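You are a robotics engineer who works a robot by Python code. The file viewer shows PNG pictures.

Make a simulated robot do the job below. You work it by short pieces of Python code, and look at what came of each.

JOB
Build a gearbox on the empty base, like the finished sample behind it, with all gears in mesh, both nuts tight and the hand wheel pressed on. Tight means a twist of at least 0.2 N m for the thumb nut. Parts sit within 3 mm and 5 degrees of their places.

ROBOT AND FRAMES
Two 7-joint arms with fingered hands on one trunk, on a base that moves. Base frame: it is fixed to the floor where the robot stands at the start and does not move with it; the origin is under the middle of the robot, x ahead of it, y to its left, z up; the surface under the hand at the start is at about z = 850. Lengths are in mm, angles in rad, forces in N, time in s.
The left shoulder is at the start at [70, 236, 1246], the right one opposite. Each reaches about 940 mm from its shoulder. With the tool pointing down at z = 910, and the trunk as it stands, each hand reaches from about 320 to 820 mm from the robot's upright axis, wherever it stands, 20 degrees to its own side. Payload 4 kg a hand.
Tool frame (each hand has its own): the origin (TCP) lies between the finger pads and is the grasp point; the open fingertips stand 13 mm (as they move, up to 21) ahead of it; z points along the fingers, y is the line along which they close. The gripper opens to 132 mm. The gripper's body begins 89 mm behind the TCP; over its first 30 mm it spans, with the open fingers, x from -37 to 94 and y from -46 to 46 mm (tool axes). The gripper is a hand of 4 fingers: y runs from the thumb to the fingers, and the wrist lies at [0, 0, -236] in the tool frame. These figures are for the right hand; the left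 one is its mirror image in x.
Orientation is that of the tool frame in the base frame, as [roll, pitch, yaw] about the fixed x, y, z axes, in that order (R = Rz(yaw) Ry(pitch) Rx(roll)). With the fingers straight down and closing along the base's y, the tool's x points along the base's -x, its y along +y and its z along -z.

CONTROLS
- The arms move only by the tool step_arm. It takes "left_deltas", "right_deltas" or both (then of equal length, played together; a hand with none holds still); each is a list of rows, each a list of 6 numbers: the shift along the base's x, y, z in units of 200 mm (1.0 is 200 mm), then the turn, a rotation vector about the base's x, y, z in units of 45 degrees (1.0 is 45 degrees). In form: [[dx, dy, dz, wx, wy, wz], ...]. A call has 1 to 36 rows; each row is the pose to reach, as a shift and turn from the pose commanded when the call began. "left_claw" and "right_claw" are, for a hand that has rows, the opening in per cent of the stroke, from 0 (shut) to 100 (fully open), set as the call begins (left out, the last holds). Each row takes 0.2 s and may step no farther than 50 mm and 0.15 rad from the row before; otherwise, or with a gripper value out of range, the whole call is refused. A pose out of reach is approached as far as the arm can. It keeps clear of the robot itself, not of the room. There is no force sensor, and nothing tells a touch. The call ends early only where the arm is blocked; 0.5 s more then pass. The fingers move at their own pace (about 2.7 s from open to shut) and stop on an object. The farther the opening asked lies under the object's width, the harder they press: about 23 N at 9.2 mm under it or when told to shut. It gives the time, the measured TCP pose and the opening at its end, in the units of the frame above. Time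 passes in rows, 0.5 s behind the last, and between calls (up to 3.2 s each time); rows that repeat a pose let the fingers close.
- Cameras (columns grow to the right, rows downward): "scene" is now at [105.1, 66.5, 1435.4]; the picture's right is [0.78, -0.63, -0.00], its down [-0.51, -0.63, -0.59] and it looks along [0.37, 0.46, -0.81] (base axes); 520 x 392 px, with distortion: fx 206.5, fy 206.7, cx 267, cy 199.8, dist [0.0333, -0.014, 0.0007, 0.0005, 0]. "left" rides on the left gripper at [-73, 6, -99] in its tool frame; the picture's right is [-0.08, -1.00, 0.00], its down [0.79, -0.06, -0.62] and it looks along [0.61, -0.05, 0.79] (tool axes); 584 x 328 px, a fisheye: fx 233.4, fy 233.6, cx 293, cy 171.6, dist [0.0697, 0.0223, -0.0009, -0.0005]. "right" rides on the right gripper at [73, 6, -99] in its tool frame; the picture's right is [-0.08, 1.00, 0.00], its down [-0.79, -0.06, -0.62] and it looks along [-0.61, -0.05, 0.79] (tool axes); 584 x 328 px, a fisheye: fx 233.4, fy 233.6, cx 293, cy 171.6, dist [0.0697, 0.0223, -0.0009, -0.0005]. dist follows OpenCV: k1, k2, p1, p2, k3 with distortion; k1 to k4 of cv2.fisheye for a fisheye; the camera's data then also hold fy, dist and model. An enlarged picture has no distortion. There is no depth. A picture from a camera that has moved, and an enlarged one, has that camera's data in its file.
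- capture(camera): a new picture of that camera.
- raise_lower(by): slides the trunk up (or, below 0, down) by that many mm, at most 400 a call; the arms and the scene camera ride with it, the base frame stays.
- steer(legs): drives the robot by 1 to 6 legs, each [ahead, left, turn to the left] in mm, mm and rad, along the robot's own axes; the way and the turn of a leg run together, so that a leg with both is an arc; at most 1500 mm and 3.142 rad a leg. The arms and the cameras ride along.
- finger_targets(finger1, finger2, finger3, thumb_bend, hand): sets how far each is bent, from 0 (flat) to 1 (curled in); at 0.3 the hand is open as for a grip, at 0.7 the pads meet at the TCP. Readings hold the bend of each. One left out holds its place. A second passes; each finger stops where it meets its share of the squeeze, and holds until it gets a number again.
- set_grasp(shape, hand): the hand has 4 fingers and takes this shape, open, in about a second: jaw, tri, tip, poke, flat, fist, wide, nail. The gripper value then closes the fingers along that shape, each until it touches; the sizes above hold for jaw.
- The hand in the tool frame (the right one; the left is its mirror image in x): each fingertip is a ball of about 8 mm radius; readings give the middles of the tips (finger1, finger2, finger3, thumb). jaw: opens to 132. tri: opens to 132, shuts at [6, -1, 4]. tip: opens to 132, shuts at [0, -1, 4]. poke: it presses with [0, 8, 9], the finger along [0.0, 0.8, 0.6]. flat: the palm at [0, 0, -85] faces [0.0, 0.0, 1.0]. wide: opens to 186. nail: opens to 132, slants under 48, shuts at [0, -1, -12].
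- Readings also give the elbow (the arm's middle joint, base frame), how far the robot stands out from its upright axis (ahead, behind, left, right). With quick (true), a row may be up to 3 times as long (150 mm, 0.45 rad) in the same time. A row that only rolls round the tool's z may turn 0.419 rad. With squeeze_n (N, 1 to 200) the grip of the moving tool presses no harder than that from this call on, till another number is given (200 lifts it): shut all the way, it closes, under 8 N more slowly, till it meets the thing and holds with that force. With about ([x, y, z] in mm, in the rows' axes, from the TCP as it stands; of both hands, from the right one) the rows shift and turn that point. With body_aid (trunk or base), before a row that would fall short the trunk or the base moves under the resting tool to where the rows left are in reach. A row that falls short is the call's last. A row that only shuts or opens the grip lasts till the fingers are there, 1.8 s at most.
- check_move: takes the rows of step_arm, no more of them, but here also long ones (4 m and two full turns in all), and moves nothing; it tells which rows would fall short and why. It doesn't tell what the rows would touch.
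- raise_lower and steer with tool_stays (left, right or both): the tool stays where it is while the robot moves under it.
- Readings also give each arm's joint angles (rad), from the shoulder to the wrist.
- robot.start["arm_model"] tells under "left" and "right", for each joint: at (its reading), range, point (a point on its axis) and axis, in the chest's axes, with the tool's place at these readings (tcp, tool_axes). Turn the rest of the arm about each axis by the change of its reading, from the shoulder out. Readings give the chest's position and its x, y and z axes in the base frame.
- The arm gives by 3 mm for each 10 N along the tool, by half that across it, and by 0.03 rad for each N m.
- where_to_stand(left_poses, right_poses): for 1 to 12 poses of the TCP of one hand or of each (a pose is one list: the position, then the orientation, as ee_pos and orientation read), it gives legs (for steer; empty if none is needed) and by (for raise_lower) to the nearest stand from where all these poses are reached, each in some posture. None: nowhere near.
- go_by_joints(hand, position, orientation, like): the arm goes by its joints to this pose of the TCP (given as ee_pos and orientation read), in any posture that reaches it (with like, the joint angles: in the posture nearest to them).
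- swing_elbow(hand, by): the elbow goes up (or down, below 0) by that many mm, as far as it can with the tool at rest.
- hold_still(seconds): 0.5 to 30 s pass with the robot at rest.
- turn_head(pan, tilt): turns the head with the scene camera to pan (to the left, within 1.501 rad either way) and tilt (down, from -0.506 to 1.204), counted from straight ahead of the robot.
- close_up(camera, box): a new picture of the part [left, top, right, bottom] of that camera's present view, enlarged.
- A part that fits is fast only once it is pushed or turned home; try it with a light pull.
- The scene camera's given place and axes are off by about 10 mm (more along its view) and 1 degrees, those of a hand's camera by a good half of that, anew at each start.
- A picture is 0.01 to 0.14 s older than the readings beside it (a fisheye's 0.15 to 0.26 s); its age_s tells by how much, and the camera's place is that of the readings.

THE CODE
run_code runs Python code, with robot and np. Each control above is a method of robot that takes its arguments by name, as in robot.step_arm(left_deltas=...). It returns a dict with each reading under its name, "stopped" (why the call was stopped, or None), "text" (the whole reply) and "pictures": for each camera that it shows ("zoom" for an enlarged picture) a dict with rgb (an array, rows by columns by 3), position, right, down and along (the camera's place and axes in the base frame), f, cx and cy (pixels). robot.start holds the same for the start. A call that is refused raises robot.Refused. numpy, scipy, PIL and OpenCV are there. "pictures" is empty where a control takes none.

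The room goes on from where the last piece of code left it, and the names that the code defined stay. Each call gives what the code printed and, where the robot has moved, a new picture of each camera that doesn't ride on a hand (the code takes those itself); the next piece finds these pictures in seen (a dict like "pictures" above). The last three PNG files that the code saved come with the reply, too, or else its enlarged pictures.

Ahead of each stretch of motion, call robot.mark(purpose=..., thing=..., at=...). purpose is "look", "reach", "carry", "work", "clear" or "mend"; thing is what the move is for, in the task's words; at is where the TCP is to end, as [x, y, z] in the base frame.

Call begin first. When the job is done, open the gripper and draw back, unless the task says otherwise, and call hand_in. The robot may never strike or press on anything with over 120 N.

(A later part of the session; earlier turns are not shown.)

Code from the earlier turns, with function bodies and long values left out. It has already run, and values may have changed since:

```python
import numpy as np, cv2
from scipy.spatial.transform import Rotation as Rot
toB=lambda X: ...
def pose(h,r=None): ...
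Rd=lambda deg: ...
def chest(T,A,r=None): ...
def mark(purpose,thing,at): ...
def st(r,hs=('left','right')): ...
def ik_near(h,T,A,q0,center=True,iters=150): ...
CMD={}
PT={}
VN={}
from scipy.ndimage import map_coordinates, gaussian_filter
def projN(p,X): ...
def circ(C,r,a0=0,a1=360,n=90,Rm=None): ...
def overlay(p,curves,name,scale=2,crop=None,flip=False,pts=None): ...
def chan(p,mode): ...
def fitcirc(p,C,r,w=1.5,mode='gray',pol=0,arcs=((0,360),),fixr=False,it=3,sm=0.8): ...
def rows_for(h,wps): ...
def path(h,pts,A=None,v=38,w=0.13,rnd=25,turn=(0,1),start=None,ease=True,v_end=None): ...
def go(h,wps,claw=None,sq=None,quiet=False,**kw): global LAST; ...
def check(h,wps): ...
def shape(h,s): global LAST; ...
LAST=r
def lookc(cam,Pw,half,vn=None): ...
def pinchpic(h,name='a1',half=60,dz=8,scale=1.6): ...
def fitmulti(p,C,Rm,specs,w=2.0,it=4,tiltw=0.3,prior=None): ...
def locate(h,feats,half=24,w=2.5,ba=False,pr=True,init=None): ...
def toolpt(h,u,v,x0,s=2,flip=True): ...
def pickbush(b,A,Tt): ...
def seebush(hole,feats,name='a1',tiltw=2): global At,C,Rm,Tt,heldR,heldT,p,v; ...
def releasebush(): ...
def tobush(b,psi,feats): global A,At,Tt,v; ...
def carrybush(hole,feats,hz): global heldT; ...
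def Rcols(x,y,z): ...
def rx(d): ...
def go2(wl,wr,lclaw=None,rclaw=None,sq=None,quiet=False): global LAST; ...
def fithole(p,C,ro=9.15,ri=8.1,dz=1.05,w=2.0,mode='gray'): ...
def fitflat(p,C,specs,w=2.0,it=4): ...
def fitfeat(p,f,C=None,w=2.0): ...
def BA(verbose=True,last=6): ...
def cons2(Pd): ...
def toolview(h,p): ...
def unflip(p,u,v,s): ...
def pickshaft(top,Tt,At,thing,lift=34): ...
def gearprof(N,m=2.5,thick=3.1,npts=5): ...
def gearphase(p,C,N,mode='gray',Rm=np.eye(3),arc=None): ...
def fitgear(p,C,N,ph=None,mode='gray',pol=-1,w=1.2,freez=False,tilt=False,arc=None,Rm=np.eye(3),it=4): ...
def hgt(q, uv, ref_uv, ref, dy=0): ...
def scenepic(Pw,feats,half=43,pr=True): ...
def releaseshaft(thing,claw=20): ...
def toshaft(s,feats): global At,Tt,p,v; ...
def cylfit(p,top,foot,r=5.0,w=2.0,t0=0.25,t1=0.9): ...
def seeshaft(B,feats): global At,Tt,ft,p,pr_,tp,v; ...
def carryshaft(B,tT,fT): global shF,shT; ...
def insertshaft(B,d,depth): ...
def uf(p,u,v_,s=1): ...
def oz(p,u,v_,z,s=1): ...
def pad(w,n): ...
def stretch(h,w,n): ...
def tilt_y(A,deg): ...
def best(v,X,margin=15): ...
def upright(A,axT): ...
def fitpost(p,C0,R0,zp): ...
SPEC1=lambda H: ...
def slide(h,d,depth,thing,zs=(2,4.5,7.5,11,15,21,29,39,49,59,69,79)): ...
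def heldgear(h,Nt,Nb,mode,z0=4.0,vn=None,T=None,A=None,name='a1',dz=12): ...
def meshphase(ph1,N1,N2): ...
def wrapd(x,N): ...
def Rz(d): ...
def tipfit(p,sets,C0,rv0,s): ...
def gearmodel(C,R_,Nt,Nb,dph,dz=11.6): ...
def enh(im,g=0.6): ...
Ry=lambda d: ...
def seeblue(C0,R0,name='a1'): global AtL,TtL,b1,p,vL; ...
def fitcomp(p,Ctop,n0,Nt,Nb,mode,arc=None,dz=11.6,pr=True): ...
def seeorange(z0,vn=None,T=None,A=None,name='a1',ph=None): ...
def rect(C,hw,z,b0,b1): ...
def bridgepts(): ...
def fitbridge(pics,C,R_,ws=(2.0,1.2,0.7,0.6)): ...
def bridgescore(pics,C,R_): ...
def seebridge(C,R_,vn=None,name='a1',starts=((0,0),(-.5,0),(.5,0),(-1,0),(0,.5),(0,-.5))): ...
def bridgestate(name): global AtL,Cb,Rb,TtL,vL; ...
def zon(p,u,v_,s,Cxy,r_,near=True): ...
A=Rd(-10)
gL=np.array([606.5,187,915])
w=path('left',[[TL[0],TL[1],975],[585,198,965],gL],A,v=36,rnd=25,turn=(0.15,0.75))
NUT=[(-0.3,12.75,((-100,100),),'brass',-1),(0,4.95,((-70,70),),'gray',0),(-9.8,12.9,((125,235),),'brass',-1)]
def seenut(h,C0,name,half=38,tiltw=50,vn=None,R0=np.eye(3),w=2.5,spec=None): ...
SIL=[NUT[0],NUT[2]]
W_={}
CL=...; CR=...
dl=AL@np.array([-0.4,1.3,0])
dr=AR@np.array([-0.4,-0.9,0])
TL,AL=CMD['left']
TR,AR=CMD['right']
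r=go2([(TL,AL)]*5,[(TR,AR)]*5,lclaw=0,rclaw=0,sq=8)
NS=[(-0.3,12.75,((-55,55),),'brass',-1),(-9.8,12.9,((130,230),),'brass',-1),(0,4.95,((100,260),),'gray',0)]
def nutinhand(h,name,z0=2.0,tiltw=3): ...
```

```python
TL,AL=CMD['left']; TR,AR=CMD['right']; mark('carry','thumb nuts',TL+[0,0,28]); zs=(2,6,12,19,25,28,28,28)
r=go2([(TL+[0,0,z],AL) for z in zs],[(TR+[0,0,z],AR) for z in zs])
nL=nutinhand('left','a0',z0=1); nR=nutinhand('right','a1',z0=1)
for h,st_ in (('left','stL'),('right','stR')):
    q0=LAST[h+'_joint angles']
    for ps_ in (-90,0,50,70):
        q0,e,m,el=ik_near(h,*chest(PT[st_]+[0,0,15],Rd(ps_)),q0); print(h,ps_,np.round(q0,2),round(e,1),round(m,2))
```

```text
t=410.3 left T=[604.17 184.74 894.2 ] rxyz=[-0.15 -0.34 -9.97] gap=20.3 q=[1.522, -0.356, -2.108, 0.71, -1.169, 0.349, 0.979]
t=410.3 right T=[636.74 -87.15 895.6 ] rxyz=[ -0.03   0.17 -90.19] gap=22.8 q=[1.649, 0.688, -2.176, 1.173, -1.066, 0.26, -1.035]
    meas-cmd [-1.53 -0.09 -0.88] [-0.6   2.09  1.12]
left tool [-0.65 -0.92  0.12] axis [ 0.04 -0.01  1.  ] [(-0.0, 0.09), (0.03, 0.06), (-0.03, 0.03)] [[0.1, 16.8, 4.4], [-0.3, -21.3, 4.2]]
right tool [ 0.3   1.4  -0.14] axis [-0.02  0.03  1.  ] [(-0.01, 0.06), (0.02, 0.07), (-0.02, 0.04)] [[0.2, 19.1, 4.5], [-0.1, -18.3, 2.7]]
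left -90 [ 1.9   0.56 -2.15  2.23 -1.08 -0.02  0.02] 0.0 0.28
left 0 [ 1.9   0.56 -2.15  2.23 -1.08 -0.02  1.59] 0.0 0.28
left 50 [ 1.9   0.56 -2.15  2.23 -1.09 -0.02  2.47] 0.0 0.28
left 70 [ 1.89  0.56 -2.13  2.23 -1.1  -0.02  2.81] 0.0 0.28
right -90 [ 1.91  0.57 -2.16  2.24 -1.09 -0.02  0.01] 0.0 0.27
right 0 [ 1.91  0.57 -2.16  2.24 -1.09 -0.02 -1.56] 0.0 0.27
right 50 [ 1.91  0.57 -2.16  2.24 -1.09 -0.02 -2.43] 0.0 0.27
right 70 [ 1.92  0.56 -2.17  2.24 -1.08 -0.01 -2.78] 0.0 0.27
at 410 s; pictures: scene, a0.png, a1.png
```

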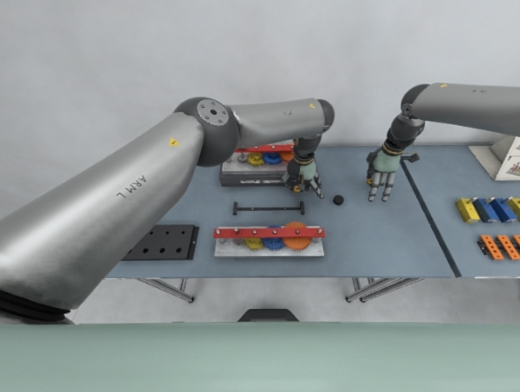

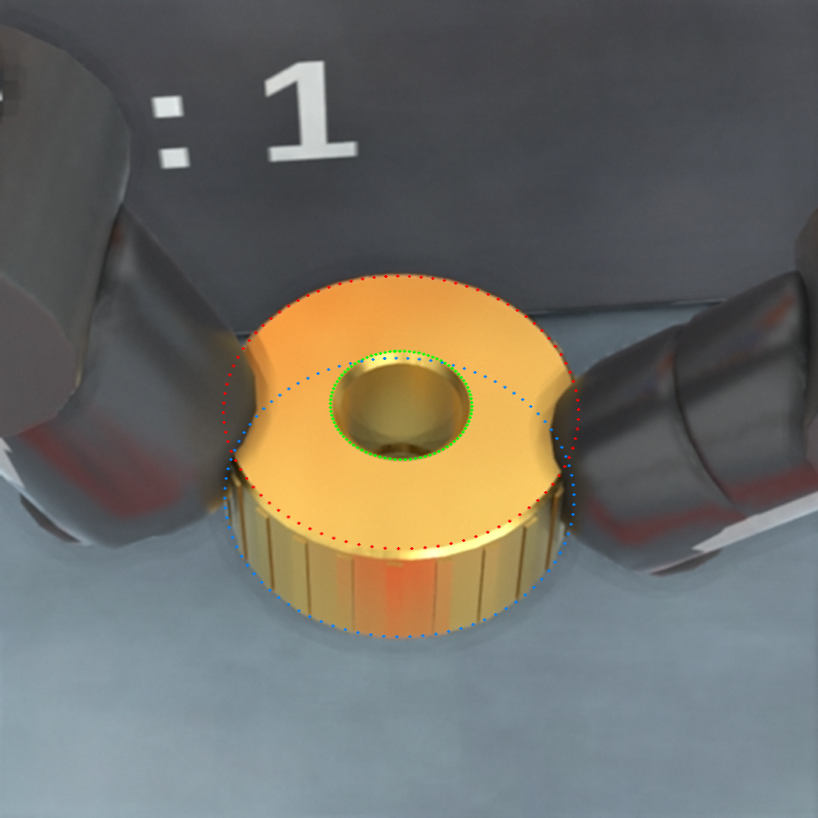

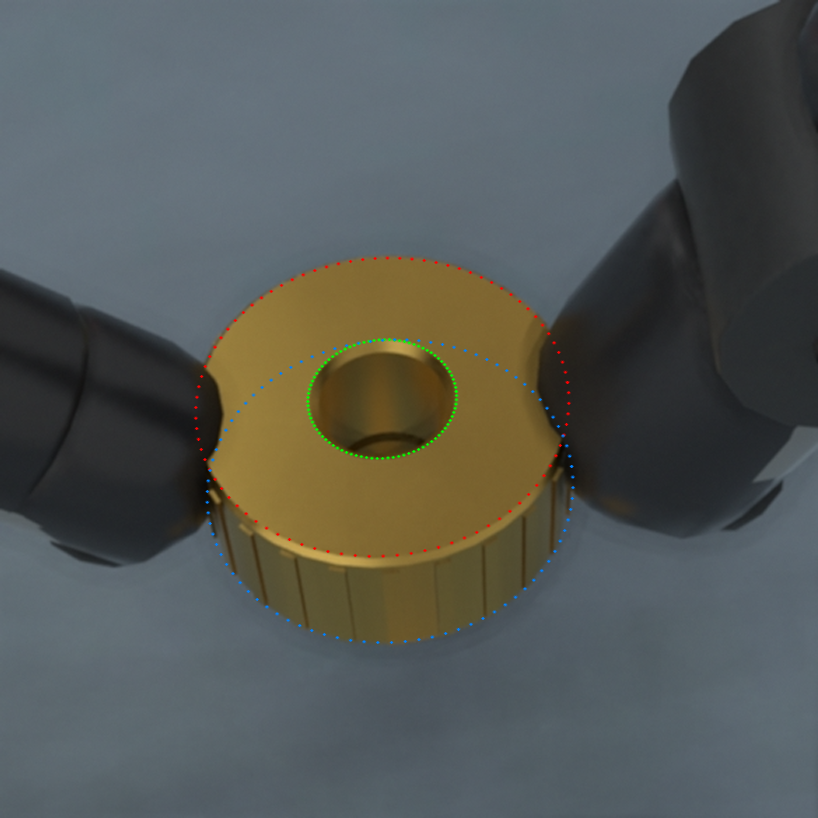

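```python
nT={'left':np.array([0.2,-0.9,1.3]),'right':np.array([-0.5,1.4,1.1])}
AL=Rd(55); AR=Rd(62)
gL=PT['stL']+[0,0,6+14]-AL@nT['left']-[-0.8,0,0.3]; gR=PT['stR']+[0,0,6+14]-AR@nT['right']-[-1,1.5,1.5]
wl=path('left',[[575,215,965],[470,400,990],[gL[0]+6,gL[1]-3,985],gL],AL,v=30,rnd=40,turn=(0.25,0.9))
wr=path('right',[[600,-60,945],[460,105,988],[gR[0]+6,gR[1]-3,985],gR],AR,v=30,w=0.135,rnd=40,turn=(0.03,0.95))
n=max(len(wl),len(wr)); wl=stretch('left',wl,n); wr=stretch('right',wr,n)
print(n,robot.check_move(left_deltas=rows_for('left',wl),right_deltas=rows_for('right',wr))['text'].split('\n')[0], min(np.linalg.norm(a[0]-b[0]) for a,b in zip(wl,wr)))
mark('carry','thumb nuts',gL); r=go2(wl+[wl[-1]]*2,wr+[wr[-1]]*2)
print({k:x for k,x in r.items() if 'allow' in k})
pinchpic('left','a0',90,-20,1.5); pinchpic('right','a1',90,-20,1.5)
```

```text
22 every row is in reach 267.07215979178466
t=416.0 left T=[416.26 442.66 974.4 ] rxyz=[-0.09 -0.29 54.77] gap=20.3 q=[1.841, 0.585, -2.03, 2.243, -1.196, -0.016, 2.56]
t=416.0 right T=[414.16 143.02 972.4 ] rxyz=[ 0.32  0.11 61.82] gap=22.8 q=[1.962, 0.572, -2.185, 2.257, -1.065, 0.017, -2.637]
    meas-cmd [-0.67  1.54  1.4 ] [-1.34  1.62  0.8 ]
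{"left joints allow a turn about the tool's z of": [5.585, -0.349], "right joints allow a turn about the tool's z of": [5.585, -0.349]}
at 416 s; pictures: scene, a0.png, a1.png
```

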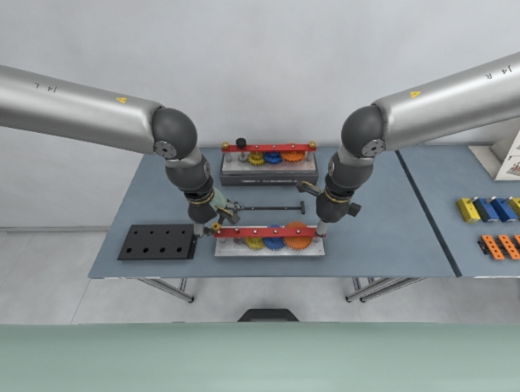

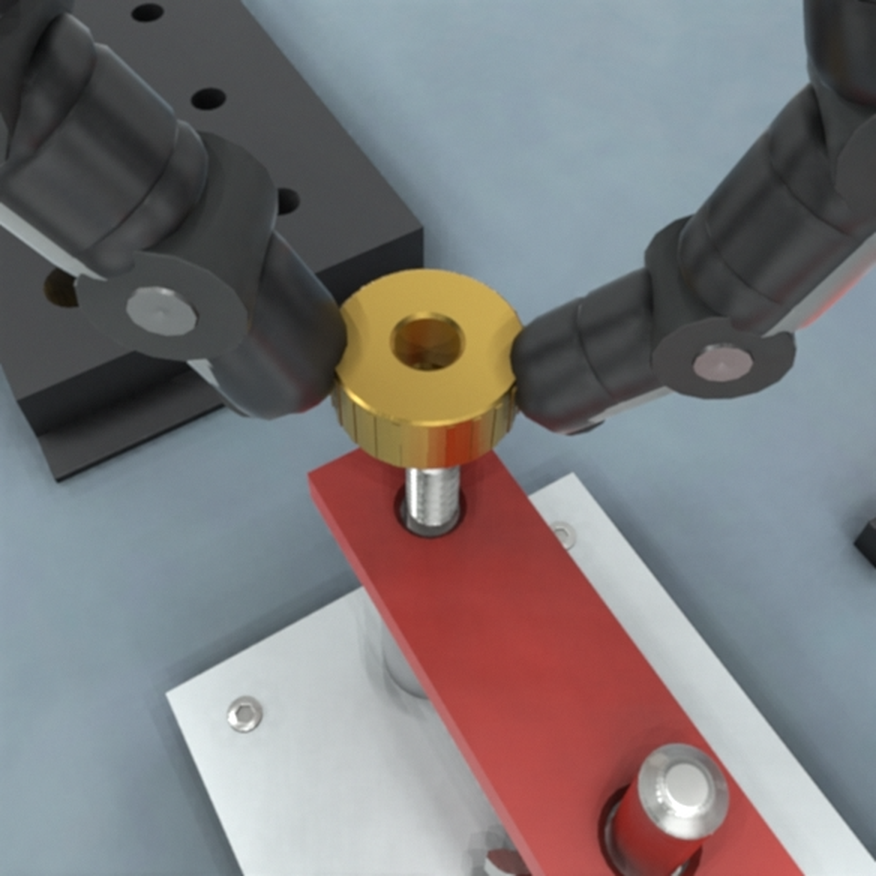

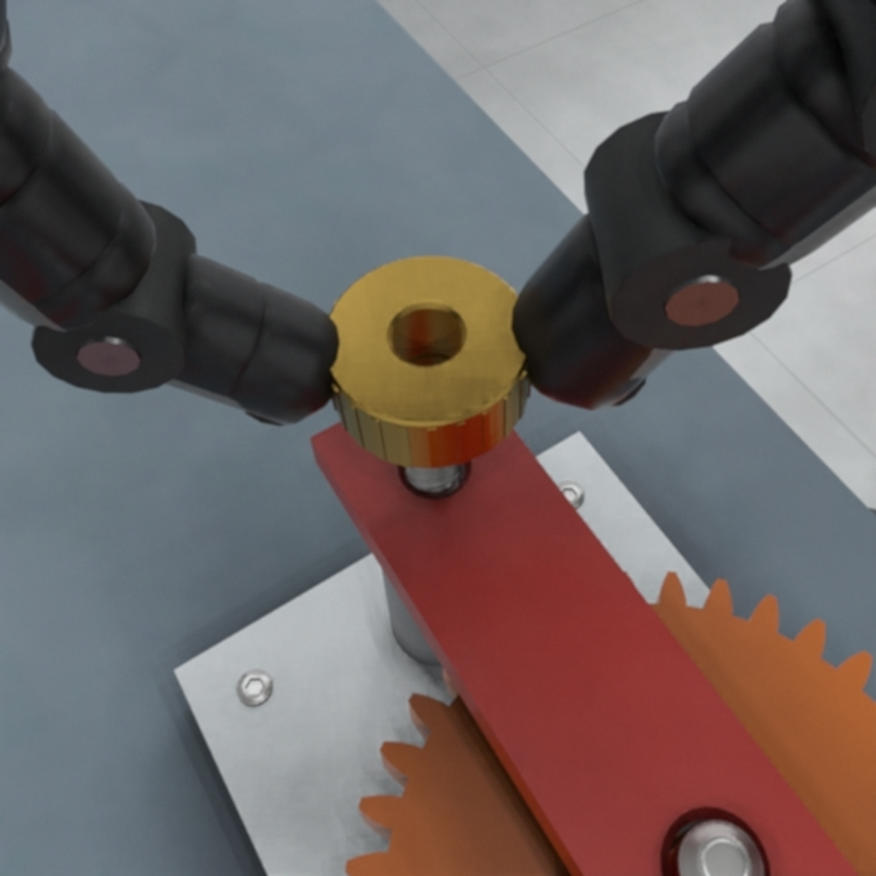

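```python
ST={'left':PT['stL'],'right':PT['stR']}; CORN={'left':['cFL','cBL'],'right':['cFR','cBR']}; TRUE={}
def overstud(h,name,pr=True):
    v_,T_,A_=locate(h,CORN[h],pr=pr); TRUE[h]=(T_,A_,v_)
    p=lookc(h,ST[h]-[0,0,2],62,VN[v_]); C=T_+A_@nT[h]; ax=-A_[:,2]; foot=C-14*ax
    print(h,'nut foot - stud tip',foot-ST[h])
    hole=[ST[h][0],ST[h][1],933.5]
    overlay(p,[circ(C,12.6),circ(C,5.0),circ(hole,5.6),circ(hole,4),np.array([[hole[0]+s_*14,hole[1]+b,933.5] for s_ in (1,-1) for b in np.linspace(-15,15,16)])],name,1.5,flip=True); return foot-ST[h]
oL=overstud('left','a0'); oR=overstud('right','a1')
```

```text
L78v cFL:-0.0,-0.0/0.01 cBL:0.0,0.0/0.01
L78v VN [ 0.17  0.58 -0.53] [ 0.    0.   -0.01] true [416.43 443.24 973.87] [-0.09 -0.29 54.76] true-cmd [-0.5   2.12  0.87]
left nut foot - stud tip [0.37 2.17 6.57]
R79v cFR:0.0,0.0/0.01 cBR:-0.0,-0.0/0.01
R79v VN [1.34 1.94 1.79] [0.01 0.02 0.07] true [415.54 144.94 974.18] [ 0.34  0.11 61.89] true-cmd [0.04 3.55 2.58]
right nut foot - stud tip [0.94 2.06 7.08]
at 416 s; pictures: a0.png, a1.png
```

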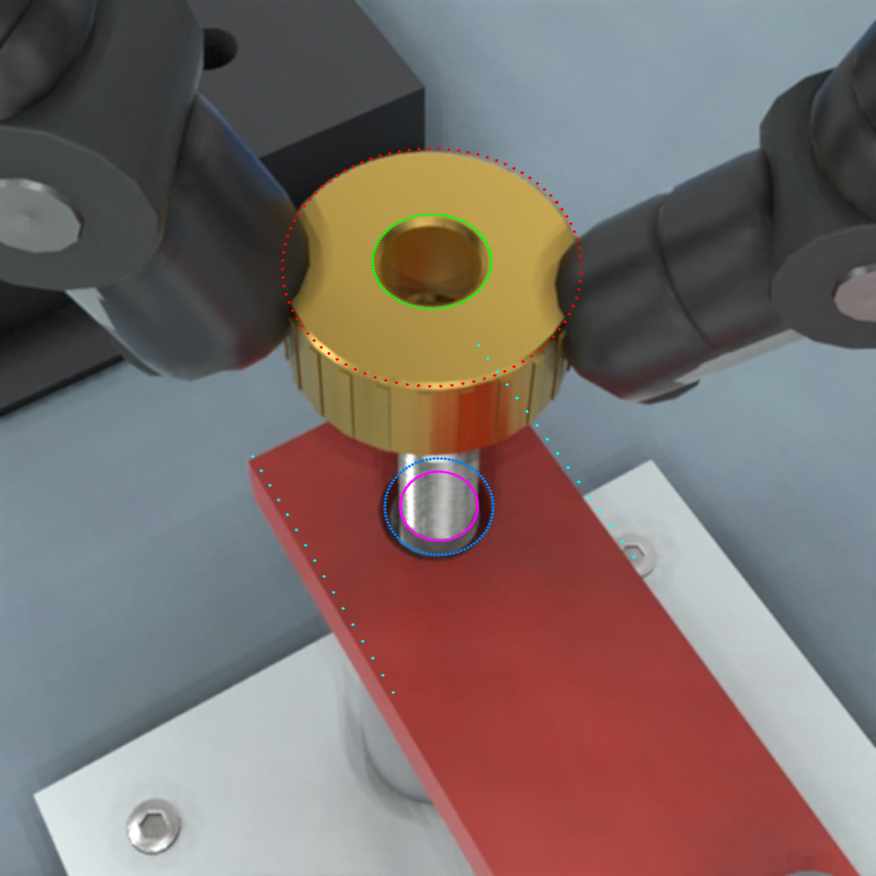

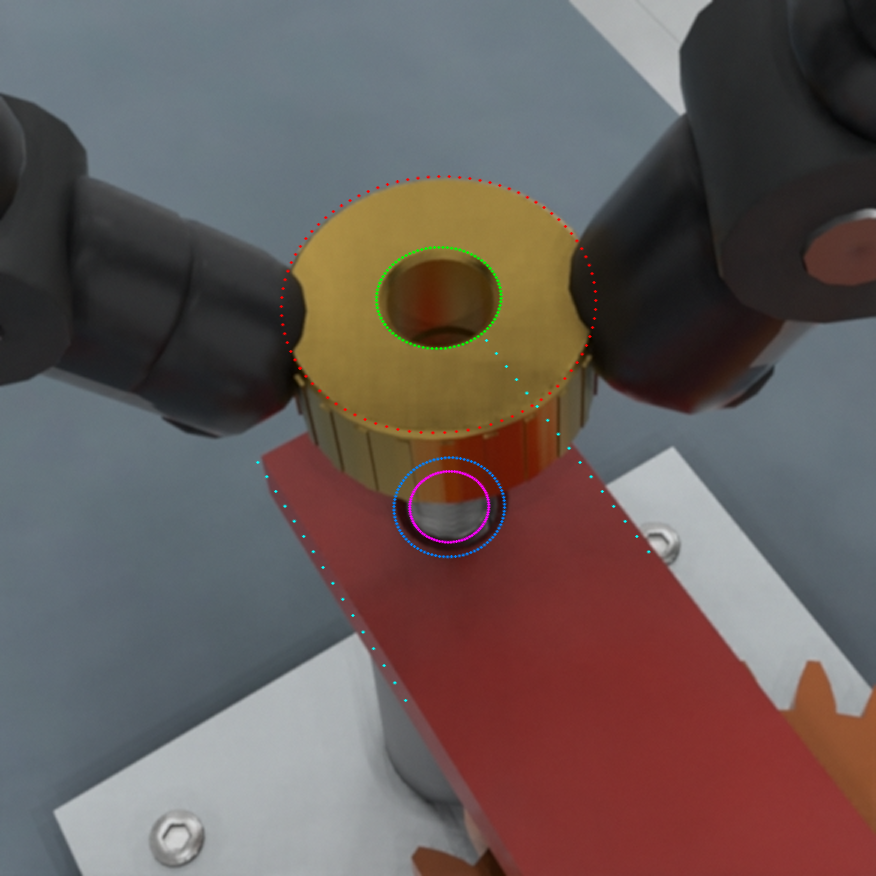

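```python
W_={}
for h,o in (('left',oL),('right',oR)):
    T0,A0=CMD[h]; g=T0-[o[0],o[1],0]; D=o[2]+5.0
    W_[h]=[(g-[0,0,D*f],A0) for f in (0.05,0.2,0.38,0.56,0.74,0.9,1,1,1)]
mark('work','thumb nuts',W_['left'][-1][0]); r=go2(W_['left'],W_['right'])
oL=overstud('left','a0'); oR=overstud('right','a1')
```

```text
t=417.9 left T=[416.26 439.8  961.7 ] rxyz=[-0.09 -0.29 54.77] gap=20.2 q=[1.81, 0.569, -2.039, 2.225, -1.185, -0.045, 2.557]
t=417.9 right T=[413.66 140.28 959.7 ] rxyz=[ 0.32  0.11 61.82] gap=22.8 q=[1.929, 0.571, -2.199, 2.248, -1.052, -0.017, -2.646]
    meas-cmd [-0.29  0.85  0.27] [-0.89  0.94  0.18]
L80v cFL:0.0,-0.0/0.02 cBL:-0.0,0.0/0.01
L80v VN [-0.26 -0.46  0.22] [-0.    0.01 -0.03] true [416.01 439.31 961.9 ] [-0.08 -0.28 54.74] true-cmd [-0.55  0.37  0.48]
left nut foot - stud tip [-0.05 -1.76 -5.4 ]
R81v cFR:0.0,0.0/0.01 cBR:-0.0,-0.0/0.01
R81v VN [0.87 2.13 1.12] [0.02 0.02 0.05] true [414.56 142.4  960.81] [ 0.34  0.11 61.87] true-cmd [0.01 3.06 1.29]
right nut foot - stud tip [-0.03 -0.48 -6.3 ]
at 418 s; pictures: scene, a0.png, a1.png
```

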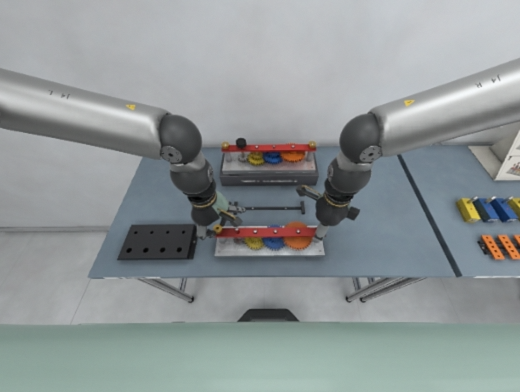

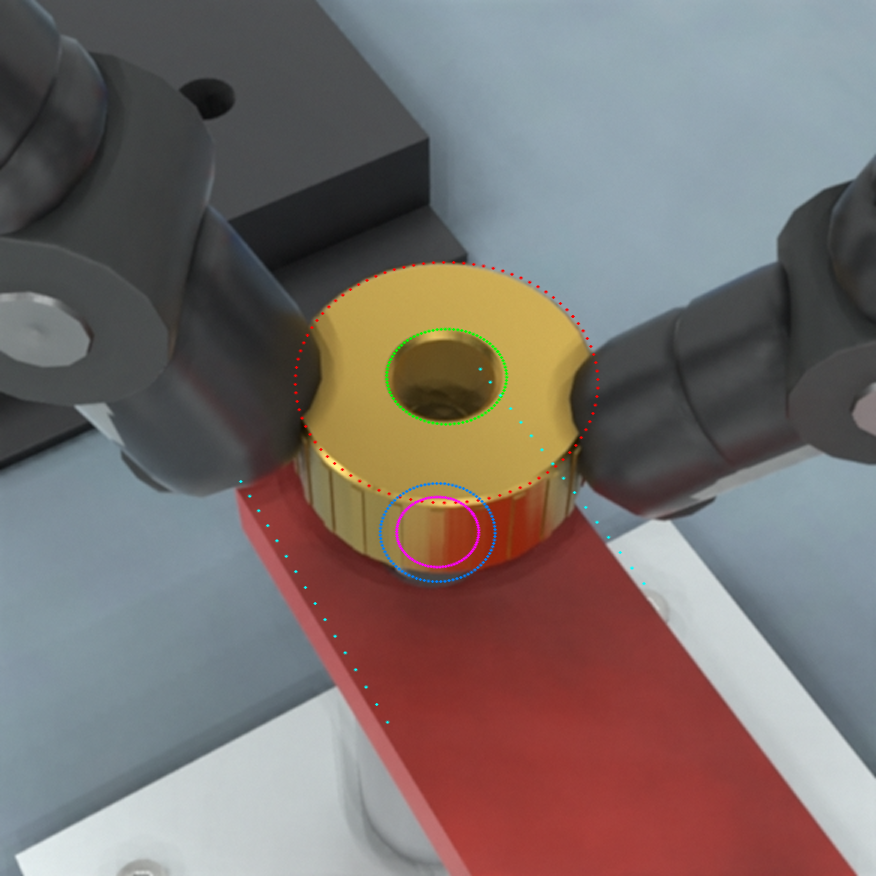

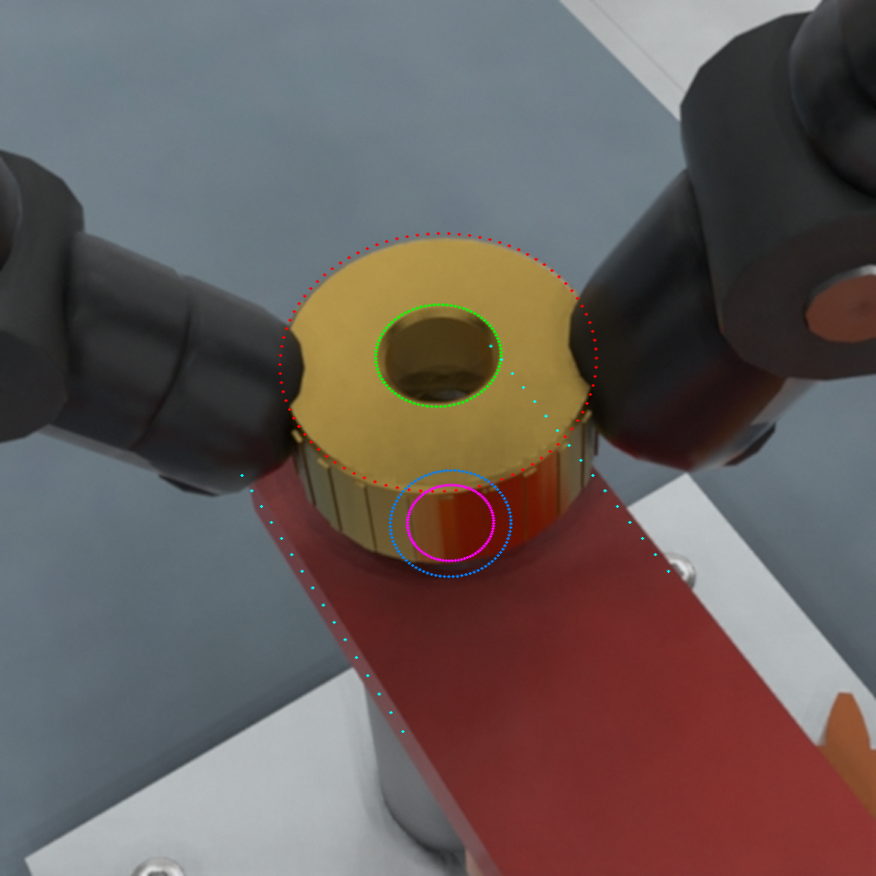

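```python
W_={}
for h,db,D in (('left',1.1,3.5),('right',0.3,2.8)):
    T0,A0=CMD[h]; g=T0+[0,db,0]
    W_[h]=[(g-[0,0,D*f],A0) for f in (0.3,0.65,1,1,1)]
r=go2(W_['left'],W_['right'])
oL=overstud('left','a0'); oR=overstud('right','a1')
```

```text
t=419.0 left T=[415.39 440.53 957.1 ] rxyz=[-0.09 -0.29 54.77] gap=20.2 q=[1.801, 0.571, -2.044, 2.22, -1.18, -0.056, 2.552]
t=419.0 right T=[414.78 140.31 957.  ] rxyz=[ 0.21  0.11 61.82] gap=22.3 q=[1.922, 0.569, -2.203, 2.243, -1.049, -0.024, -2.651]
    meas-cmd [-1.17  0.48 -0.83] [0.23 0.68 0.28]
L82v cFL:0.0,-0.0/0.01 cBL:-0.0,0.0/0.08
L82v VN [ 0.71 -0.67  1.18] [-0.    0.   -0.04] true [416.14 439.83 958.28] [-0.09 -0.29 54.73] true-cmd [-0.41 -0.22  0.36]
left nut foot - stud tip [ 0.08 -1.24 -9.02]
R83v cFR:0.0,0.0/0.02 cBR:-0.0,-0.0/0.01
R83v VN [0.26 2.18 0.46] [0.02 0.04 0.09] true [415.07 142.48 957.47] [ 0.25  0.12 61.9 ] true-cmd [0.52 2.84 0.74]
right nut foot - stud tip [ 0.5  -0.42 -9.64]
at 419 s; pictures: scene, a0.png, a1.png
```

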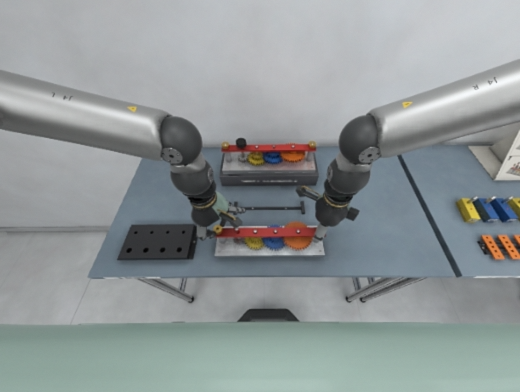

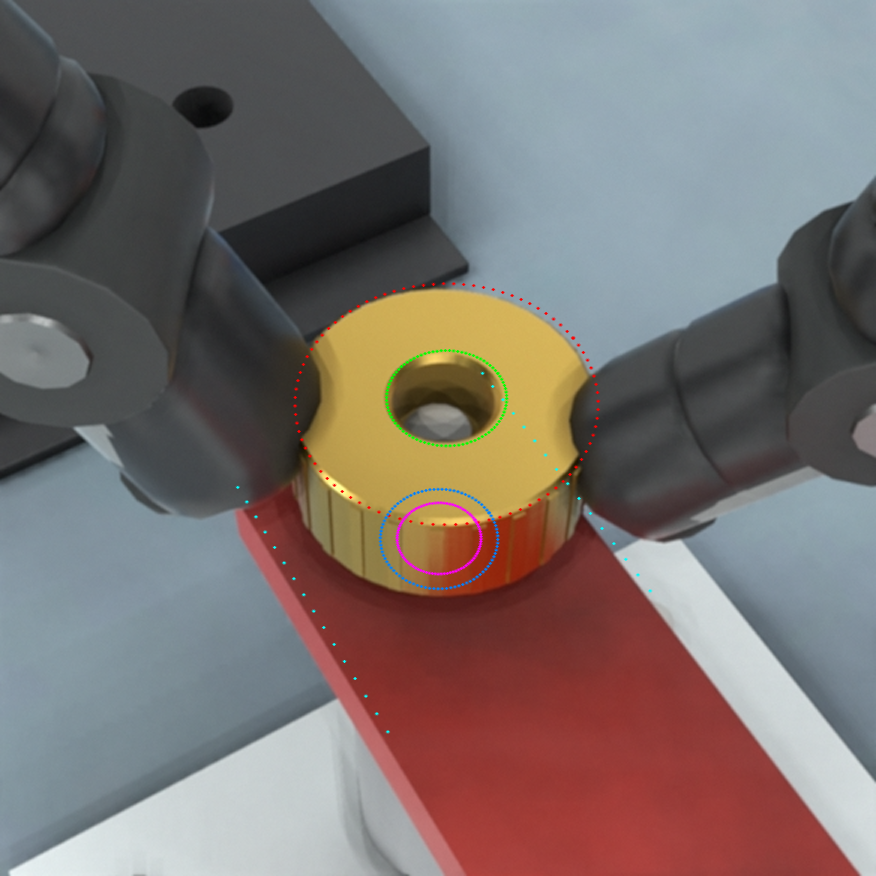

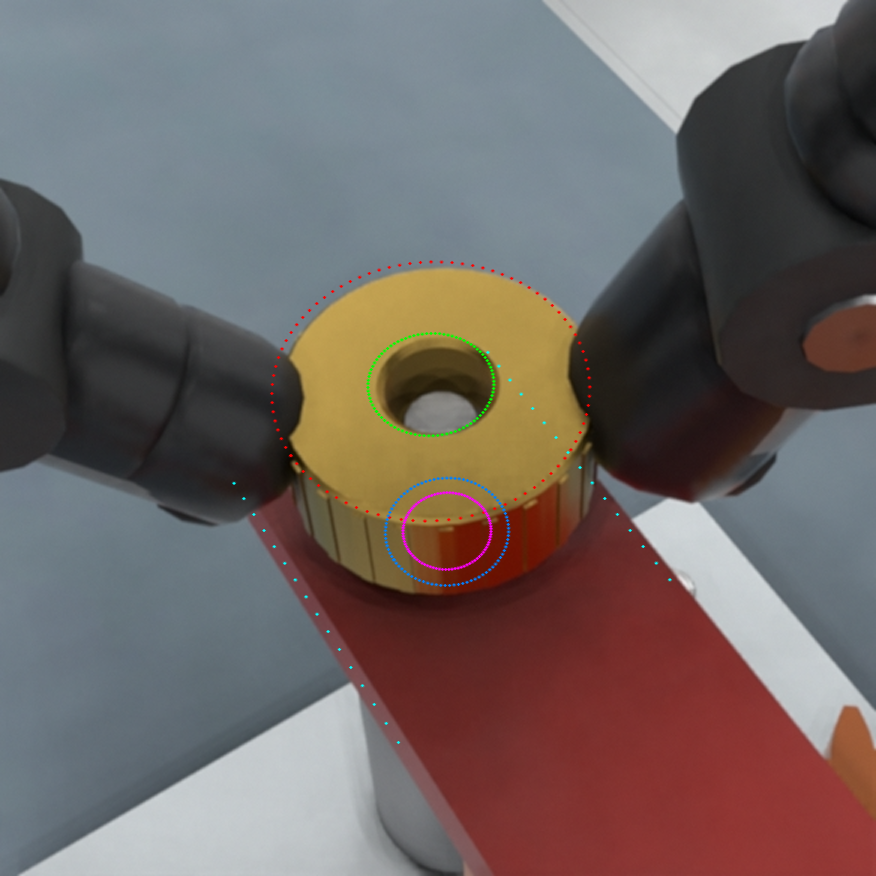

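```python
W_={}
for h,da,db,D in (('left',0,0.7,4.8),('right',-0.3,0.1,4.2)):
    T0,A0=CMD[h]; g=T0+[da,db,0]
    W_[h]=[(g-[0,0,D*f],A0) for f in (0.25,0.5,0.75,1,1,1)]
r=go2(W_['left'],W_['right'])
oL=overstud('left','a0'); oR=overstud('right','a1')
```

```text
t=420.3 left T=[414.74 439.84 955.6 ] rxyz=[-0.26 -0.11 55.17] gap=20.5 q=[1.794, 0.572, -2.044, 2.217, -1.178, -0.063, 2.553]
t=420.3 right T=[414.37 142.05 954.8 ] rxyz=[ 0.21  0.   61.82] gap=21.9 q=[1.915, 0.569, -2.204, 2.238, -1.045, -0.031, -2.655]
    meas-cmd [-1.82 -0.91  2.47] [0.11 2.31 2.28]
L84v cFL:0.0,0.1/0.03 cBL:0.1,-0.1/0.18
L84v VN [ 1.36  0.41 -0.32] [ 0.  -0.1  0.5] true [415.68 440.61 955.35] [-0.34 -0.17 55.67] true-cmd [-0.87 -0.14  2.22]
left nut foot - stud tip [ -0.35  -0.53 -11.96]
R85v cFR:-0.0,0.5/0.48! cBR:-0.0,-0.1/0.01
R85v VN [ 0.81  0.34 -0.09] [ 0.   -0.01  0.  ] true [415.2  142.39 954.7 ] [ 0.2  -0.01 61.82] true-cmd [0.94 2.65 2.18]
right nut foot - stud tip [  0.65  -0.49 -12.4 ]
at 420 s; pictures: scene, a0.png, a1.png
```

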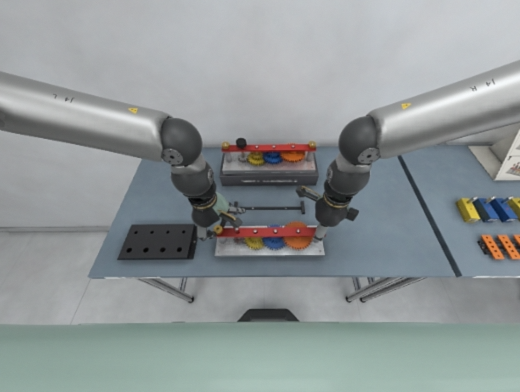

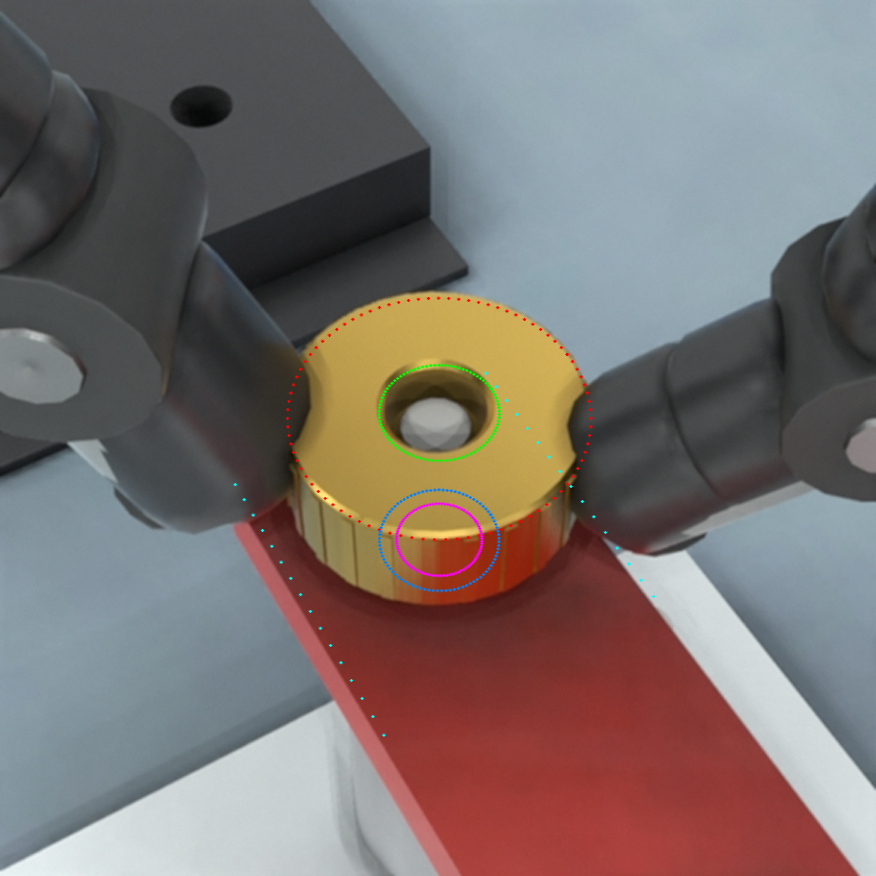

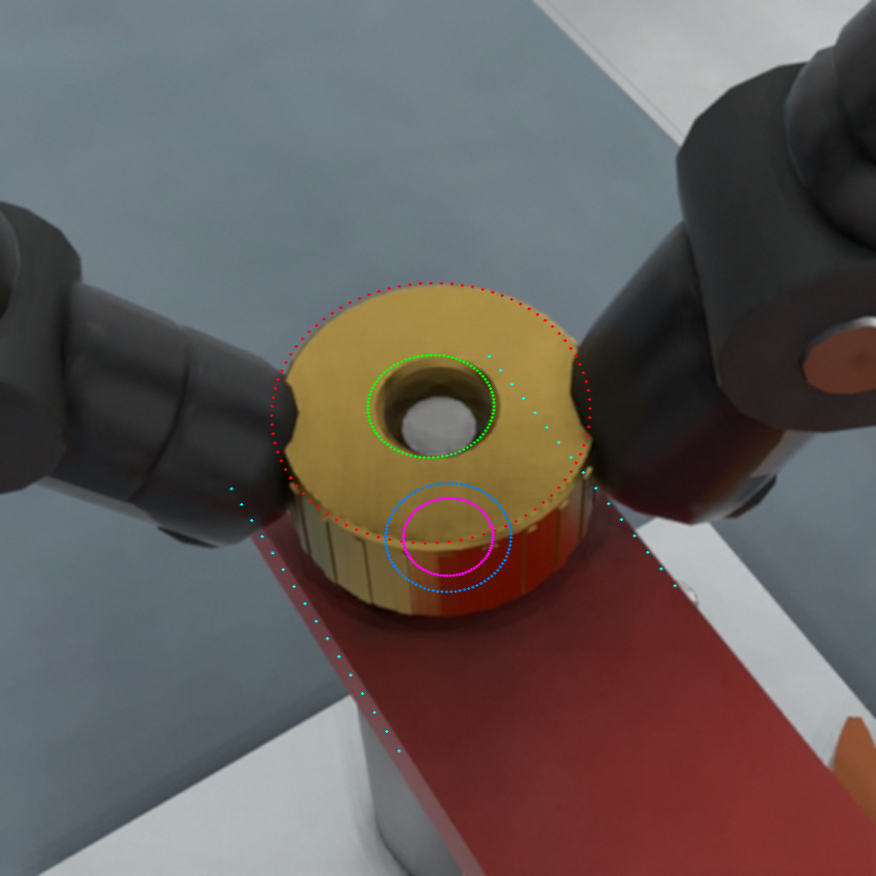

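```python
def rollrows(seq):
    """seq: (shift in bench axes, clockwise angle in rad) from the present command"""
    return [[float(x) for x in np.r_[toB(s_)/200,0,0,-a_/(np.pi/4)]] for s_,a_ in seq]
for label,seq in (('pure',[((0,0,0),0.41*i) for i in range(1,14)]),('with feed',[((0,0,-0.082*i),0.41*i) for i in range(1,14)])):
    try: print(label,robot.check_move(left_deltas=rollrows(seq),right_deltas=rollrows(seq))['text'][:300])
    except Exception as e: print(label,'ERR',e)
print(LAST['left_fingertips'],LAST['right_fingertips'])
def roll2(sl,sr,lclaw=None,rclaw=None,sq=None,quiet=False,**kw):
    global LAST
    a=dict(kw)
    if sl is not None: a['left_deltas']=rollrows(sl)
    if sr is not None: a['right_deltas']=rollrows(sr)
    if lclaw is not None: a['left_claw']=float(lclaw)
    if rclaw is not None: a['right_claw']=float(rclaw)
    if sq is not None: a['squeeze_n']=sq
    r=robot.step_arm(**a); LAST=r
    for h,s_ in (('left',sl),('right',sr)):
        if s_ is None: continue
        CMD[h]=(CMD[h][0]+np.array(s_[-1][0],float),Rz(-np.degrees(s_[-1][1]))@CMD[h][1])
        if not quiet: st(r,[h]); T_,A_=pose(h); print('    meas-cmd',T_-CMD[h][0],np.degrees(Rot.from_matrix(A_@CMD[h][1].T).as_rotvec()),r[h+'_fingertips'][1::2])
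    bad=r.get('stopped') or [l for l in r['text'].split('\n') if l.split(':')[0] not in r]
    if bad: print(bad)
    if r.get('stopped'): raise RuntimeError('stopped')
    return r
```

```text
pure every row is in reach
left fingertips at the last pose, as now bent (base frame): [[270.0, 618.0, 953.0], [204.0, 586.0, 948.0], [232.0, 645.0, 950.0], [177.0, 559.0, 950.0]]
right fingertips at the last pose, as now bent (base frame): [[349.0, 378.0, 950.0], [328.0, 314.0, 948.0], [383.0, 347.0, 94
with feed every row is in reach
left fingertips at the last pose, as now bent (base frame): [[270.0, 618.0, 952.0], [204.0, 586.0, 947.0], [232.0, 645.0, 949.0], [177.0, 559.0, 949.0]]
right fingertips at the last pose, as now bent (base frame): [[349.0, 378.0, 949.0], [328.0, 314.0, 947.0], [383.0, 347.0, 94
[[-22.5, 85.8, -0.5], [0.1, 16.8, 4.4], [23.1, 78.4, 3.7], [-0.1, -21.1, 3.0]] [[23.0, 81.3, 3.1], [0.3, 18.2, 5.2], [-22.6, 78.1, 4.3], [0.4, -20.1, 3.2]]
at 420 s; pictures: scene
```

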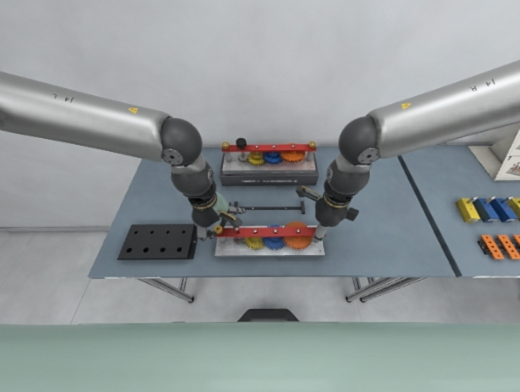

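```python
def angles(total,vmax=0.41):
    n=int(np.ceil((total-0.45)/vmax)); v_=(total-0.45)/n
    return list(np.cumsum([0.25]+[v_]*n+[0.2]))
ANG=angles(5.3); print(len(ANG))
mark('work','thumb nuts',CMD['left'][0]-[0,0,1])
sl=[((0,0.6*min(1,a/1.5),-0.17*a),a) for a in ANG]; sr=[((0,-0.3*min(1,a/1.5),-0.17*a),a) for a in ANG]
try: r=roll2(sl+[sl[-1]],sr+[sr[-1]]); FEED=True
except robot.Refused as e:
    print('refused',e); FEED=False
    s0=[((0,0,0),a) for a in ANG]; r=roll2(s0+[s0[-1]],s0+[s0[-1]])
oL=overstud('left','a0'); oR=overstud('right','a1')
```

```text
14
t=423.6 left T=[416.45 440.92 954.  ] rxyz=[ -0.49  -0.29 111.26] gap=20.6 q=[1.946, 0.478, -2.243, 2.227, -0.993, -0.024, -2.71]
    meas-cmd [-0.11 -0.43  1.77] [ 0.45 -0.35 -0.07] [[0.1, 16.8, 4.4], [-0.1, -19.6, 2.9]]
t=423.6 right T=[414.26 141.1  953.8 ] rxyz=[  0.15   0.11 118.02] gap=21.9 q=[1.719, 0.653, -1.963, 2.225, -1.26, -0.089, 2.618]
    meas-cmd [0.01 1.66 2.18] [-0.17  0.08 -0.31] [[0.2, 20.2, 5.5], [-0.6, -18.6, 3.2]]
L86v cFL:0.0,0.0/0.11 cBL:-0.0,0.6/0.33!
L86v VN [-0.74 -0.83 -0.08] [-0.01  0.01  0.01] true [415.68 440.07 953.91] [ -0.48  -0.28 111.27] true-cmd [-0.87 -1.28  1.68]
left nut foot - stud tip [ -0.64  -1.76 -13.4 ]
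R87v cFR:0.0,-0.1/0.09 cBR:0.0,0.1/0.26!
R87v VN [-0.34 -0.12  0.08] [-0.  0. -0.] true [413.91 140.98 953.88] [  0.15   0.11 118.02] true-cmd [-0.34  1.54  2.26]
right nut foot - stud tip [ -0.14  -0.65 -13.22]
at 424 s; pictures: scene, a0.png, a1.png
```

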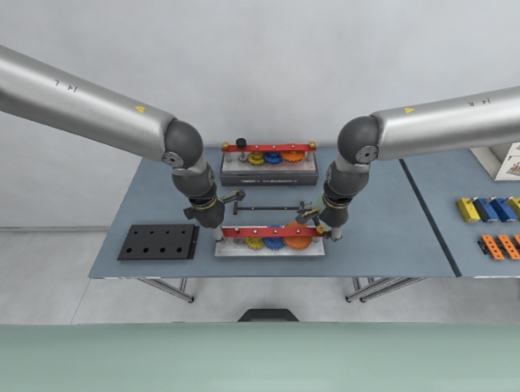

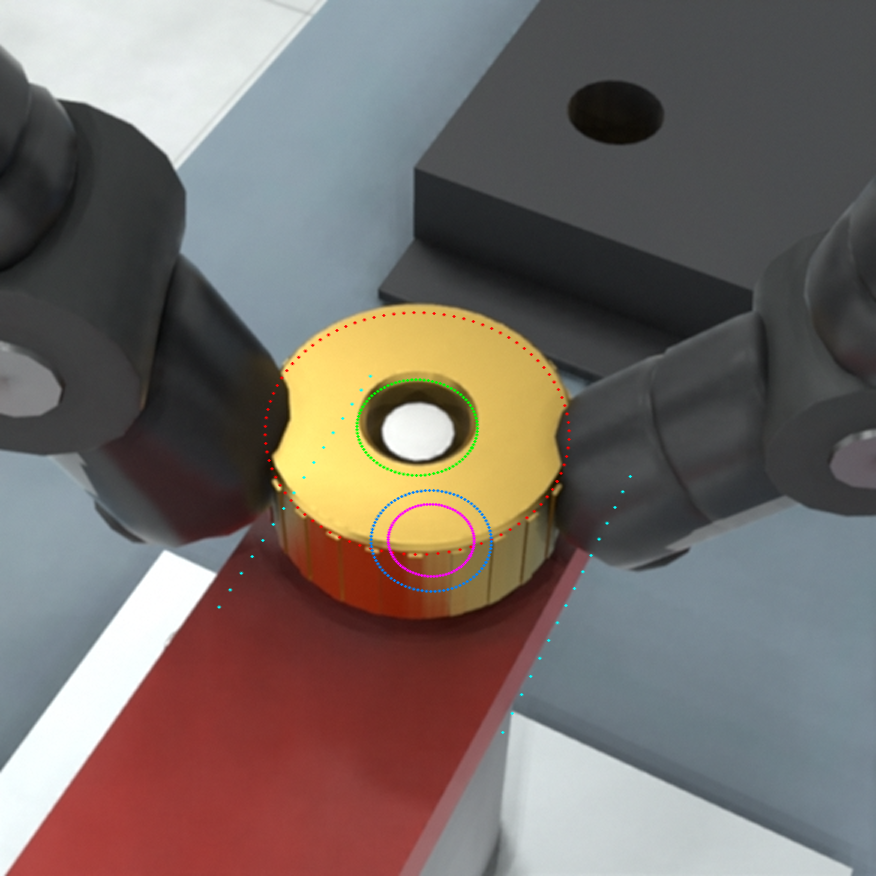

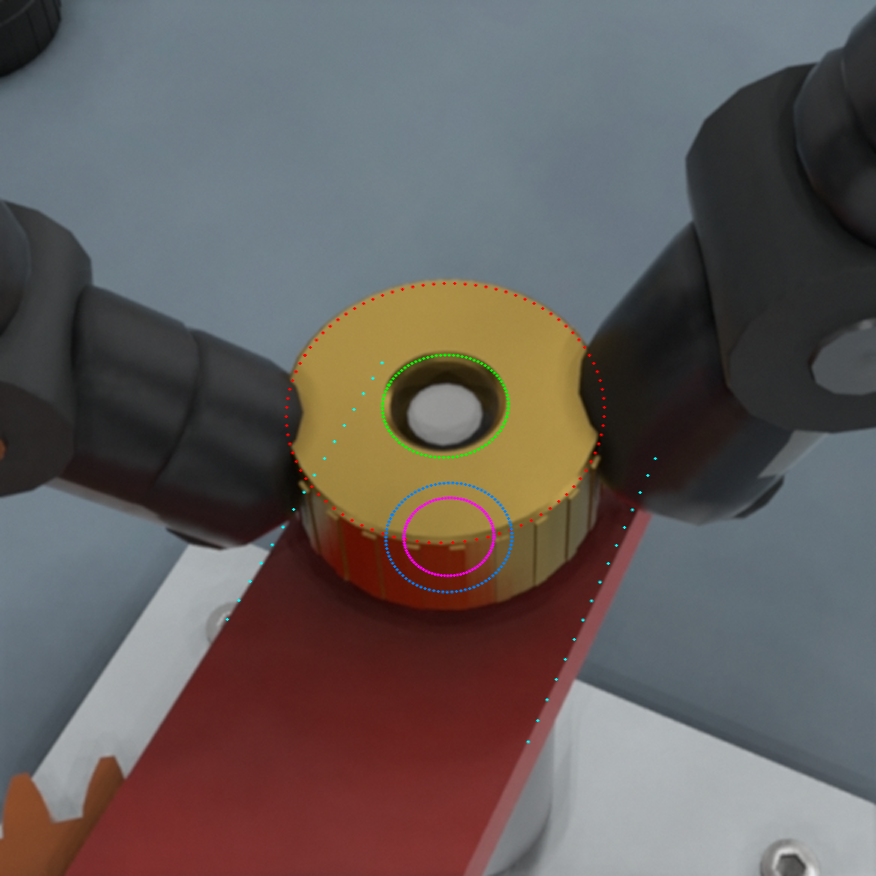

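```python
def studup(h,name=None,top0=953.,vn=None):
    """height of the stud's tip over the nut's top, and the nut in the tool frame"""
    T_,A_=pose(h); C0=np.array([T_[0],T_[1],top0]); p=lookc(h,C0,42,vn)
    a0=np.degrees(np.arctan2(*(C0-p['position'])[1::-1])); bb=None
    for dx in (0,1.5,-1.5):
        C,e=fitflat(p,C0+dx*np.array([np.cos(np.radians(a0)),np.sin(np.radians(a0)),0]),[(-0.3,12.95,((-50,50),),'brass',-1),(-9.8,13.1,((130,230),),'brass',-1)],w=2.5)
        if bb is None or e<bb[1]: bb=(C,e)
    C=bb[0]; res=[]
    G=gaussian_filter(chan(p,'brass'),1.0); Gg=gaussian_filter(chan(p,'gray'),1.0)
    for dz in np.arange(-4,7,0.1):
        uv=[projN(p,circ(C+[0,0,dz],r_,n=60)) for r_ in (2.75,3.2)]
        I=[map_coordinates(Gg,[u[:,1],u[:,0]],order=1) for u in uv]; res.append((np.minimum(np.abs(I[0]-I[1]),25).mean(),dz))
    dz=max(res)[1]; print(h,'nut-TCP',C-T_,'tool',A_.T@(C-T_),'fit',round(bb[1],2),'stud over nut',round(dz,1))
    if name: overlay(p,[circ(C,12.6),circ(C+[0,0,dz],2.95),circ(C-[0,0,9.8],13.1)],name,1.3,flip=True)
    return C,dz
studup('left','a0'); studup('right','a1')
def windback(total,dl,dr,lift=7,claw=26):
    A_=angles(total); n=len(A_)
    def seq(d):
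        d=np.array(d,float); o=[((0,0,0.8),0),((0,0,2.5),0),((0,0,lift*.8),-0.1)]
        for i,a in enumerate(A_[1:]):
            f=(i+1)/(n-1); z=lift if i<n-4 else lift+(d[2]-lift)*(i-(n-5))/4.5
            o.append(((d[0]*f,d[1]*f,z),-min(a,0.1+0.41*(i+1))))
        return o+[(d,-total),(d,-total)]
    sl,sr=(seq(dl) if dl is not None else None),(seq(dr) if dr is not None else None)
    kw=dict(lclaw=claw if sl else None,rclaw=claw if sr else None,quiet=True)
    try: return roll2(sl,sr,**kw)
    except robot.Refused as e:
        print('refused',str(e)[:200]); return roll2(sl,sr,quick=True,**kw)
mark('work','thumb nuts',CMD['left'][0])
r=windback(5.4,(0,0.3,1.9),(0.8,-0.3,1.9))
for h,nm in (('left','a0'),('right','a1')):
    v_,T_,A_=locate(h,CORN[h]); studup(h,nm,953.,VN[v_]); print(r[h+'_joint angles'][6],r[h+'_finger_gap'])
```

```text
left nut-TCP [-0.97  0.34 -1.  ] tool [ 0.66 -0.79  1.  ] fit 0.09 stud over nut -1.1
right nut-TCP [ 1.6  0.2 -0.8] tool [-0.57  1.5   0.8 ] fit 0.03 stud over nut -1.2
L88v cFL:0.0,-0.0/0.01 cBL:-0.0,0.0/0.01
L88v VN [ 1.   -0.19  0.43] [ 0.   -0.01 -0.01] true [414.7  442.11 954.83] [-0.16 -0.06 60.84] true-cmd [-1.85  0.47  0.71]
left nut-TCP [ 1.38 -0.64 -1.4 ] tool [0.11 1.51 1.4 ] fit 0.07 stud over nut -1.2
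2.637 34.7
R89v cFR:0.0,0.0/0.02 cBR:-0.0,-0.1/0.01
R89v VN [1.46 0.78 0.35] [0.01 0.04 0.13] true [415.69 141.56 954.56] [ 0.13  0.07 67.74] true-cmd [0.63 2.42 1.04]
right nut-TCP [ 1.54  1.15 -1.2 ] tool [1.65 0.99 1.2 ] fit 0.03 stud over nut -1.2
-2.752 35.2
at 429 s; pictures: scene, a0.png, a1.png
```

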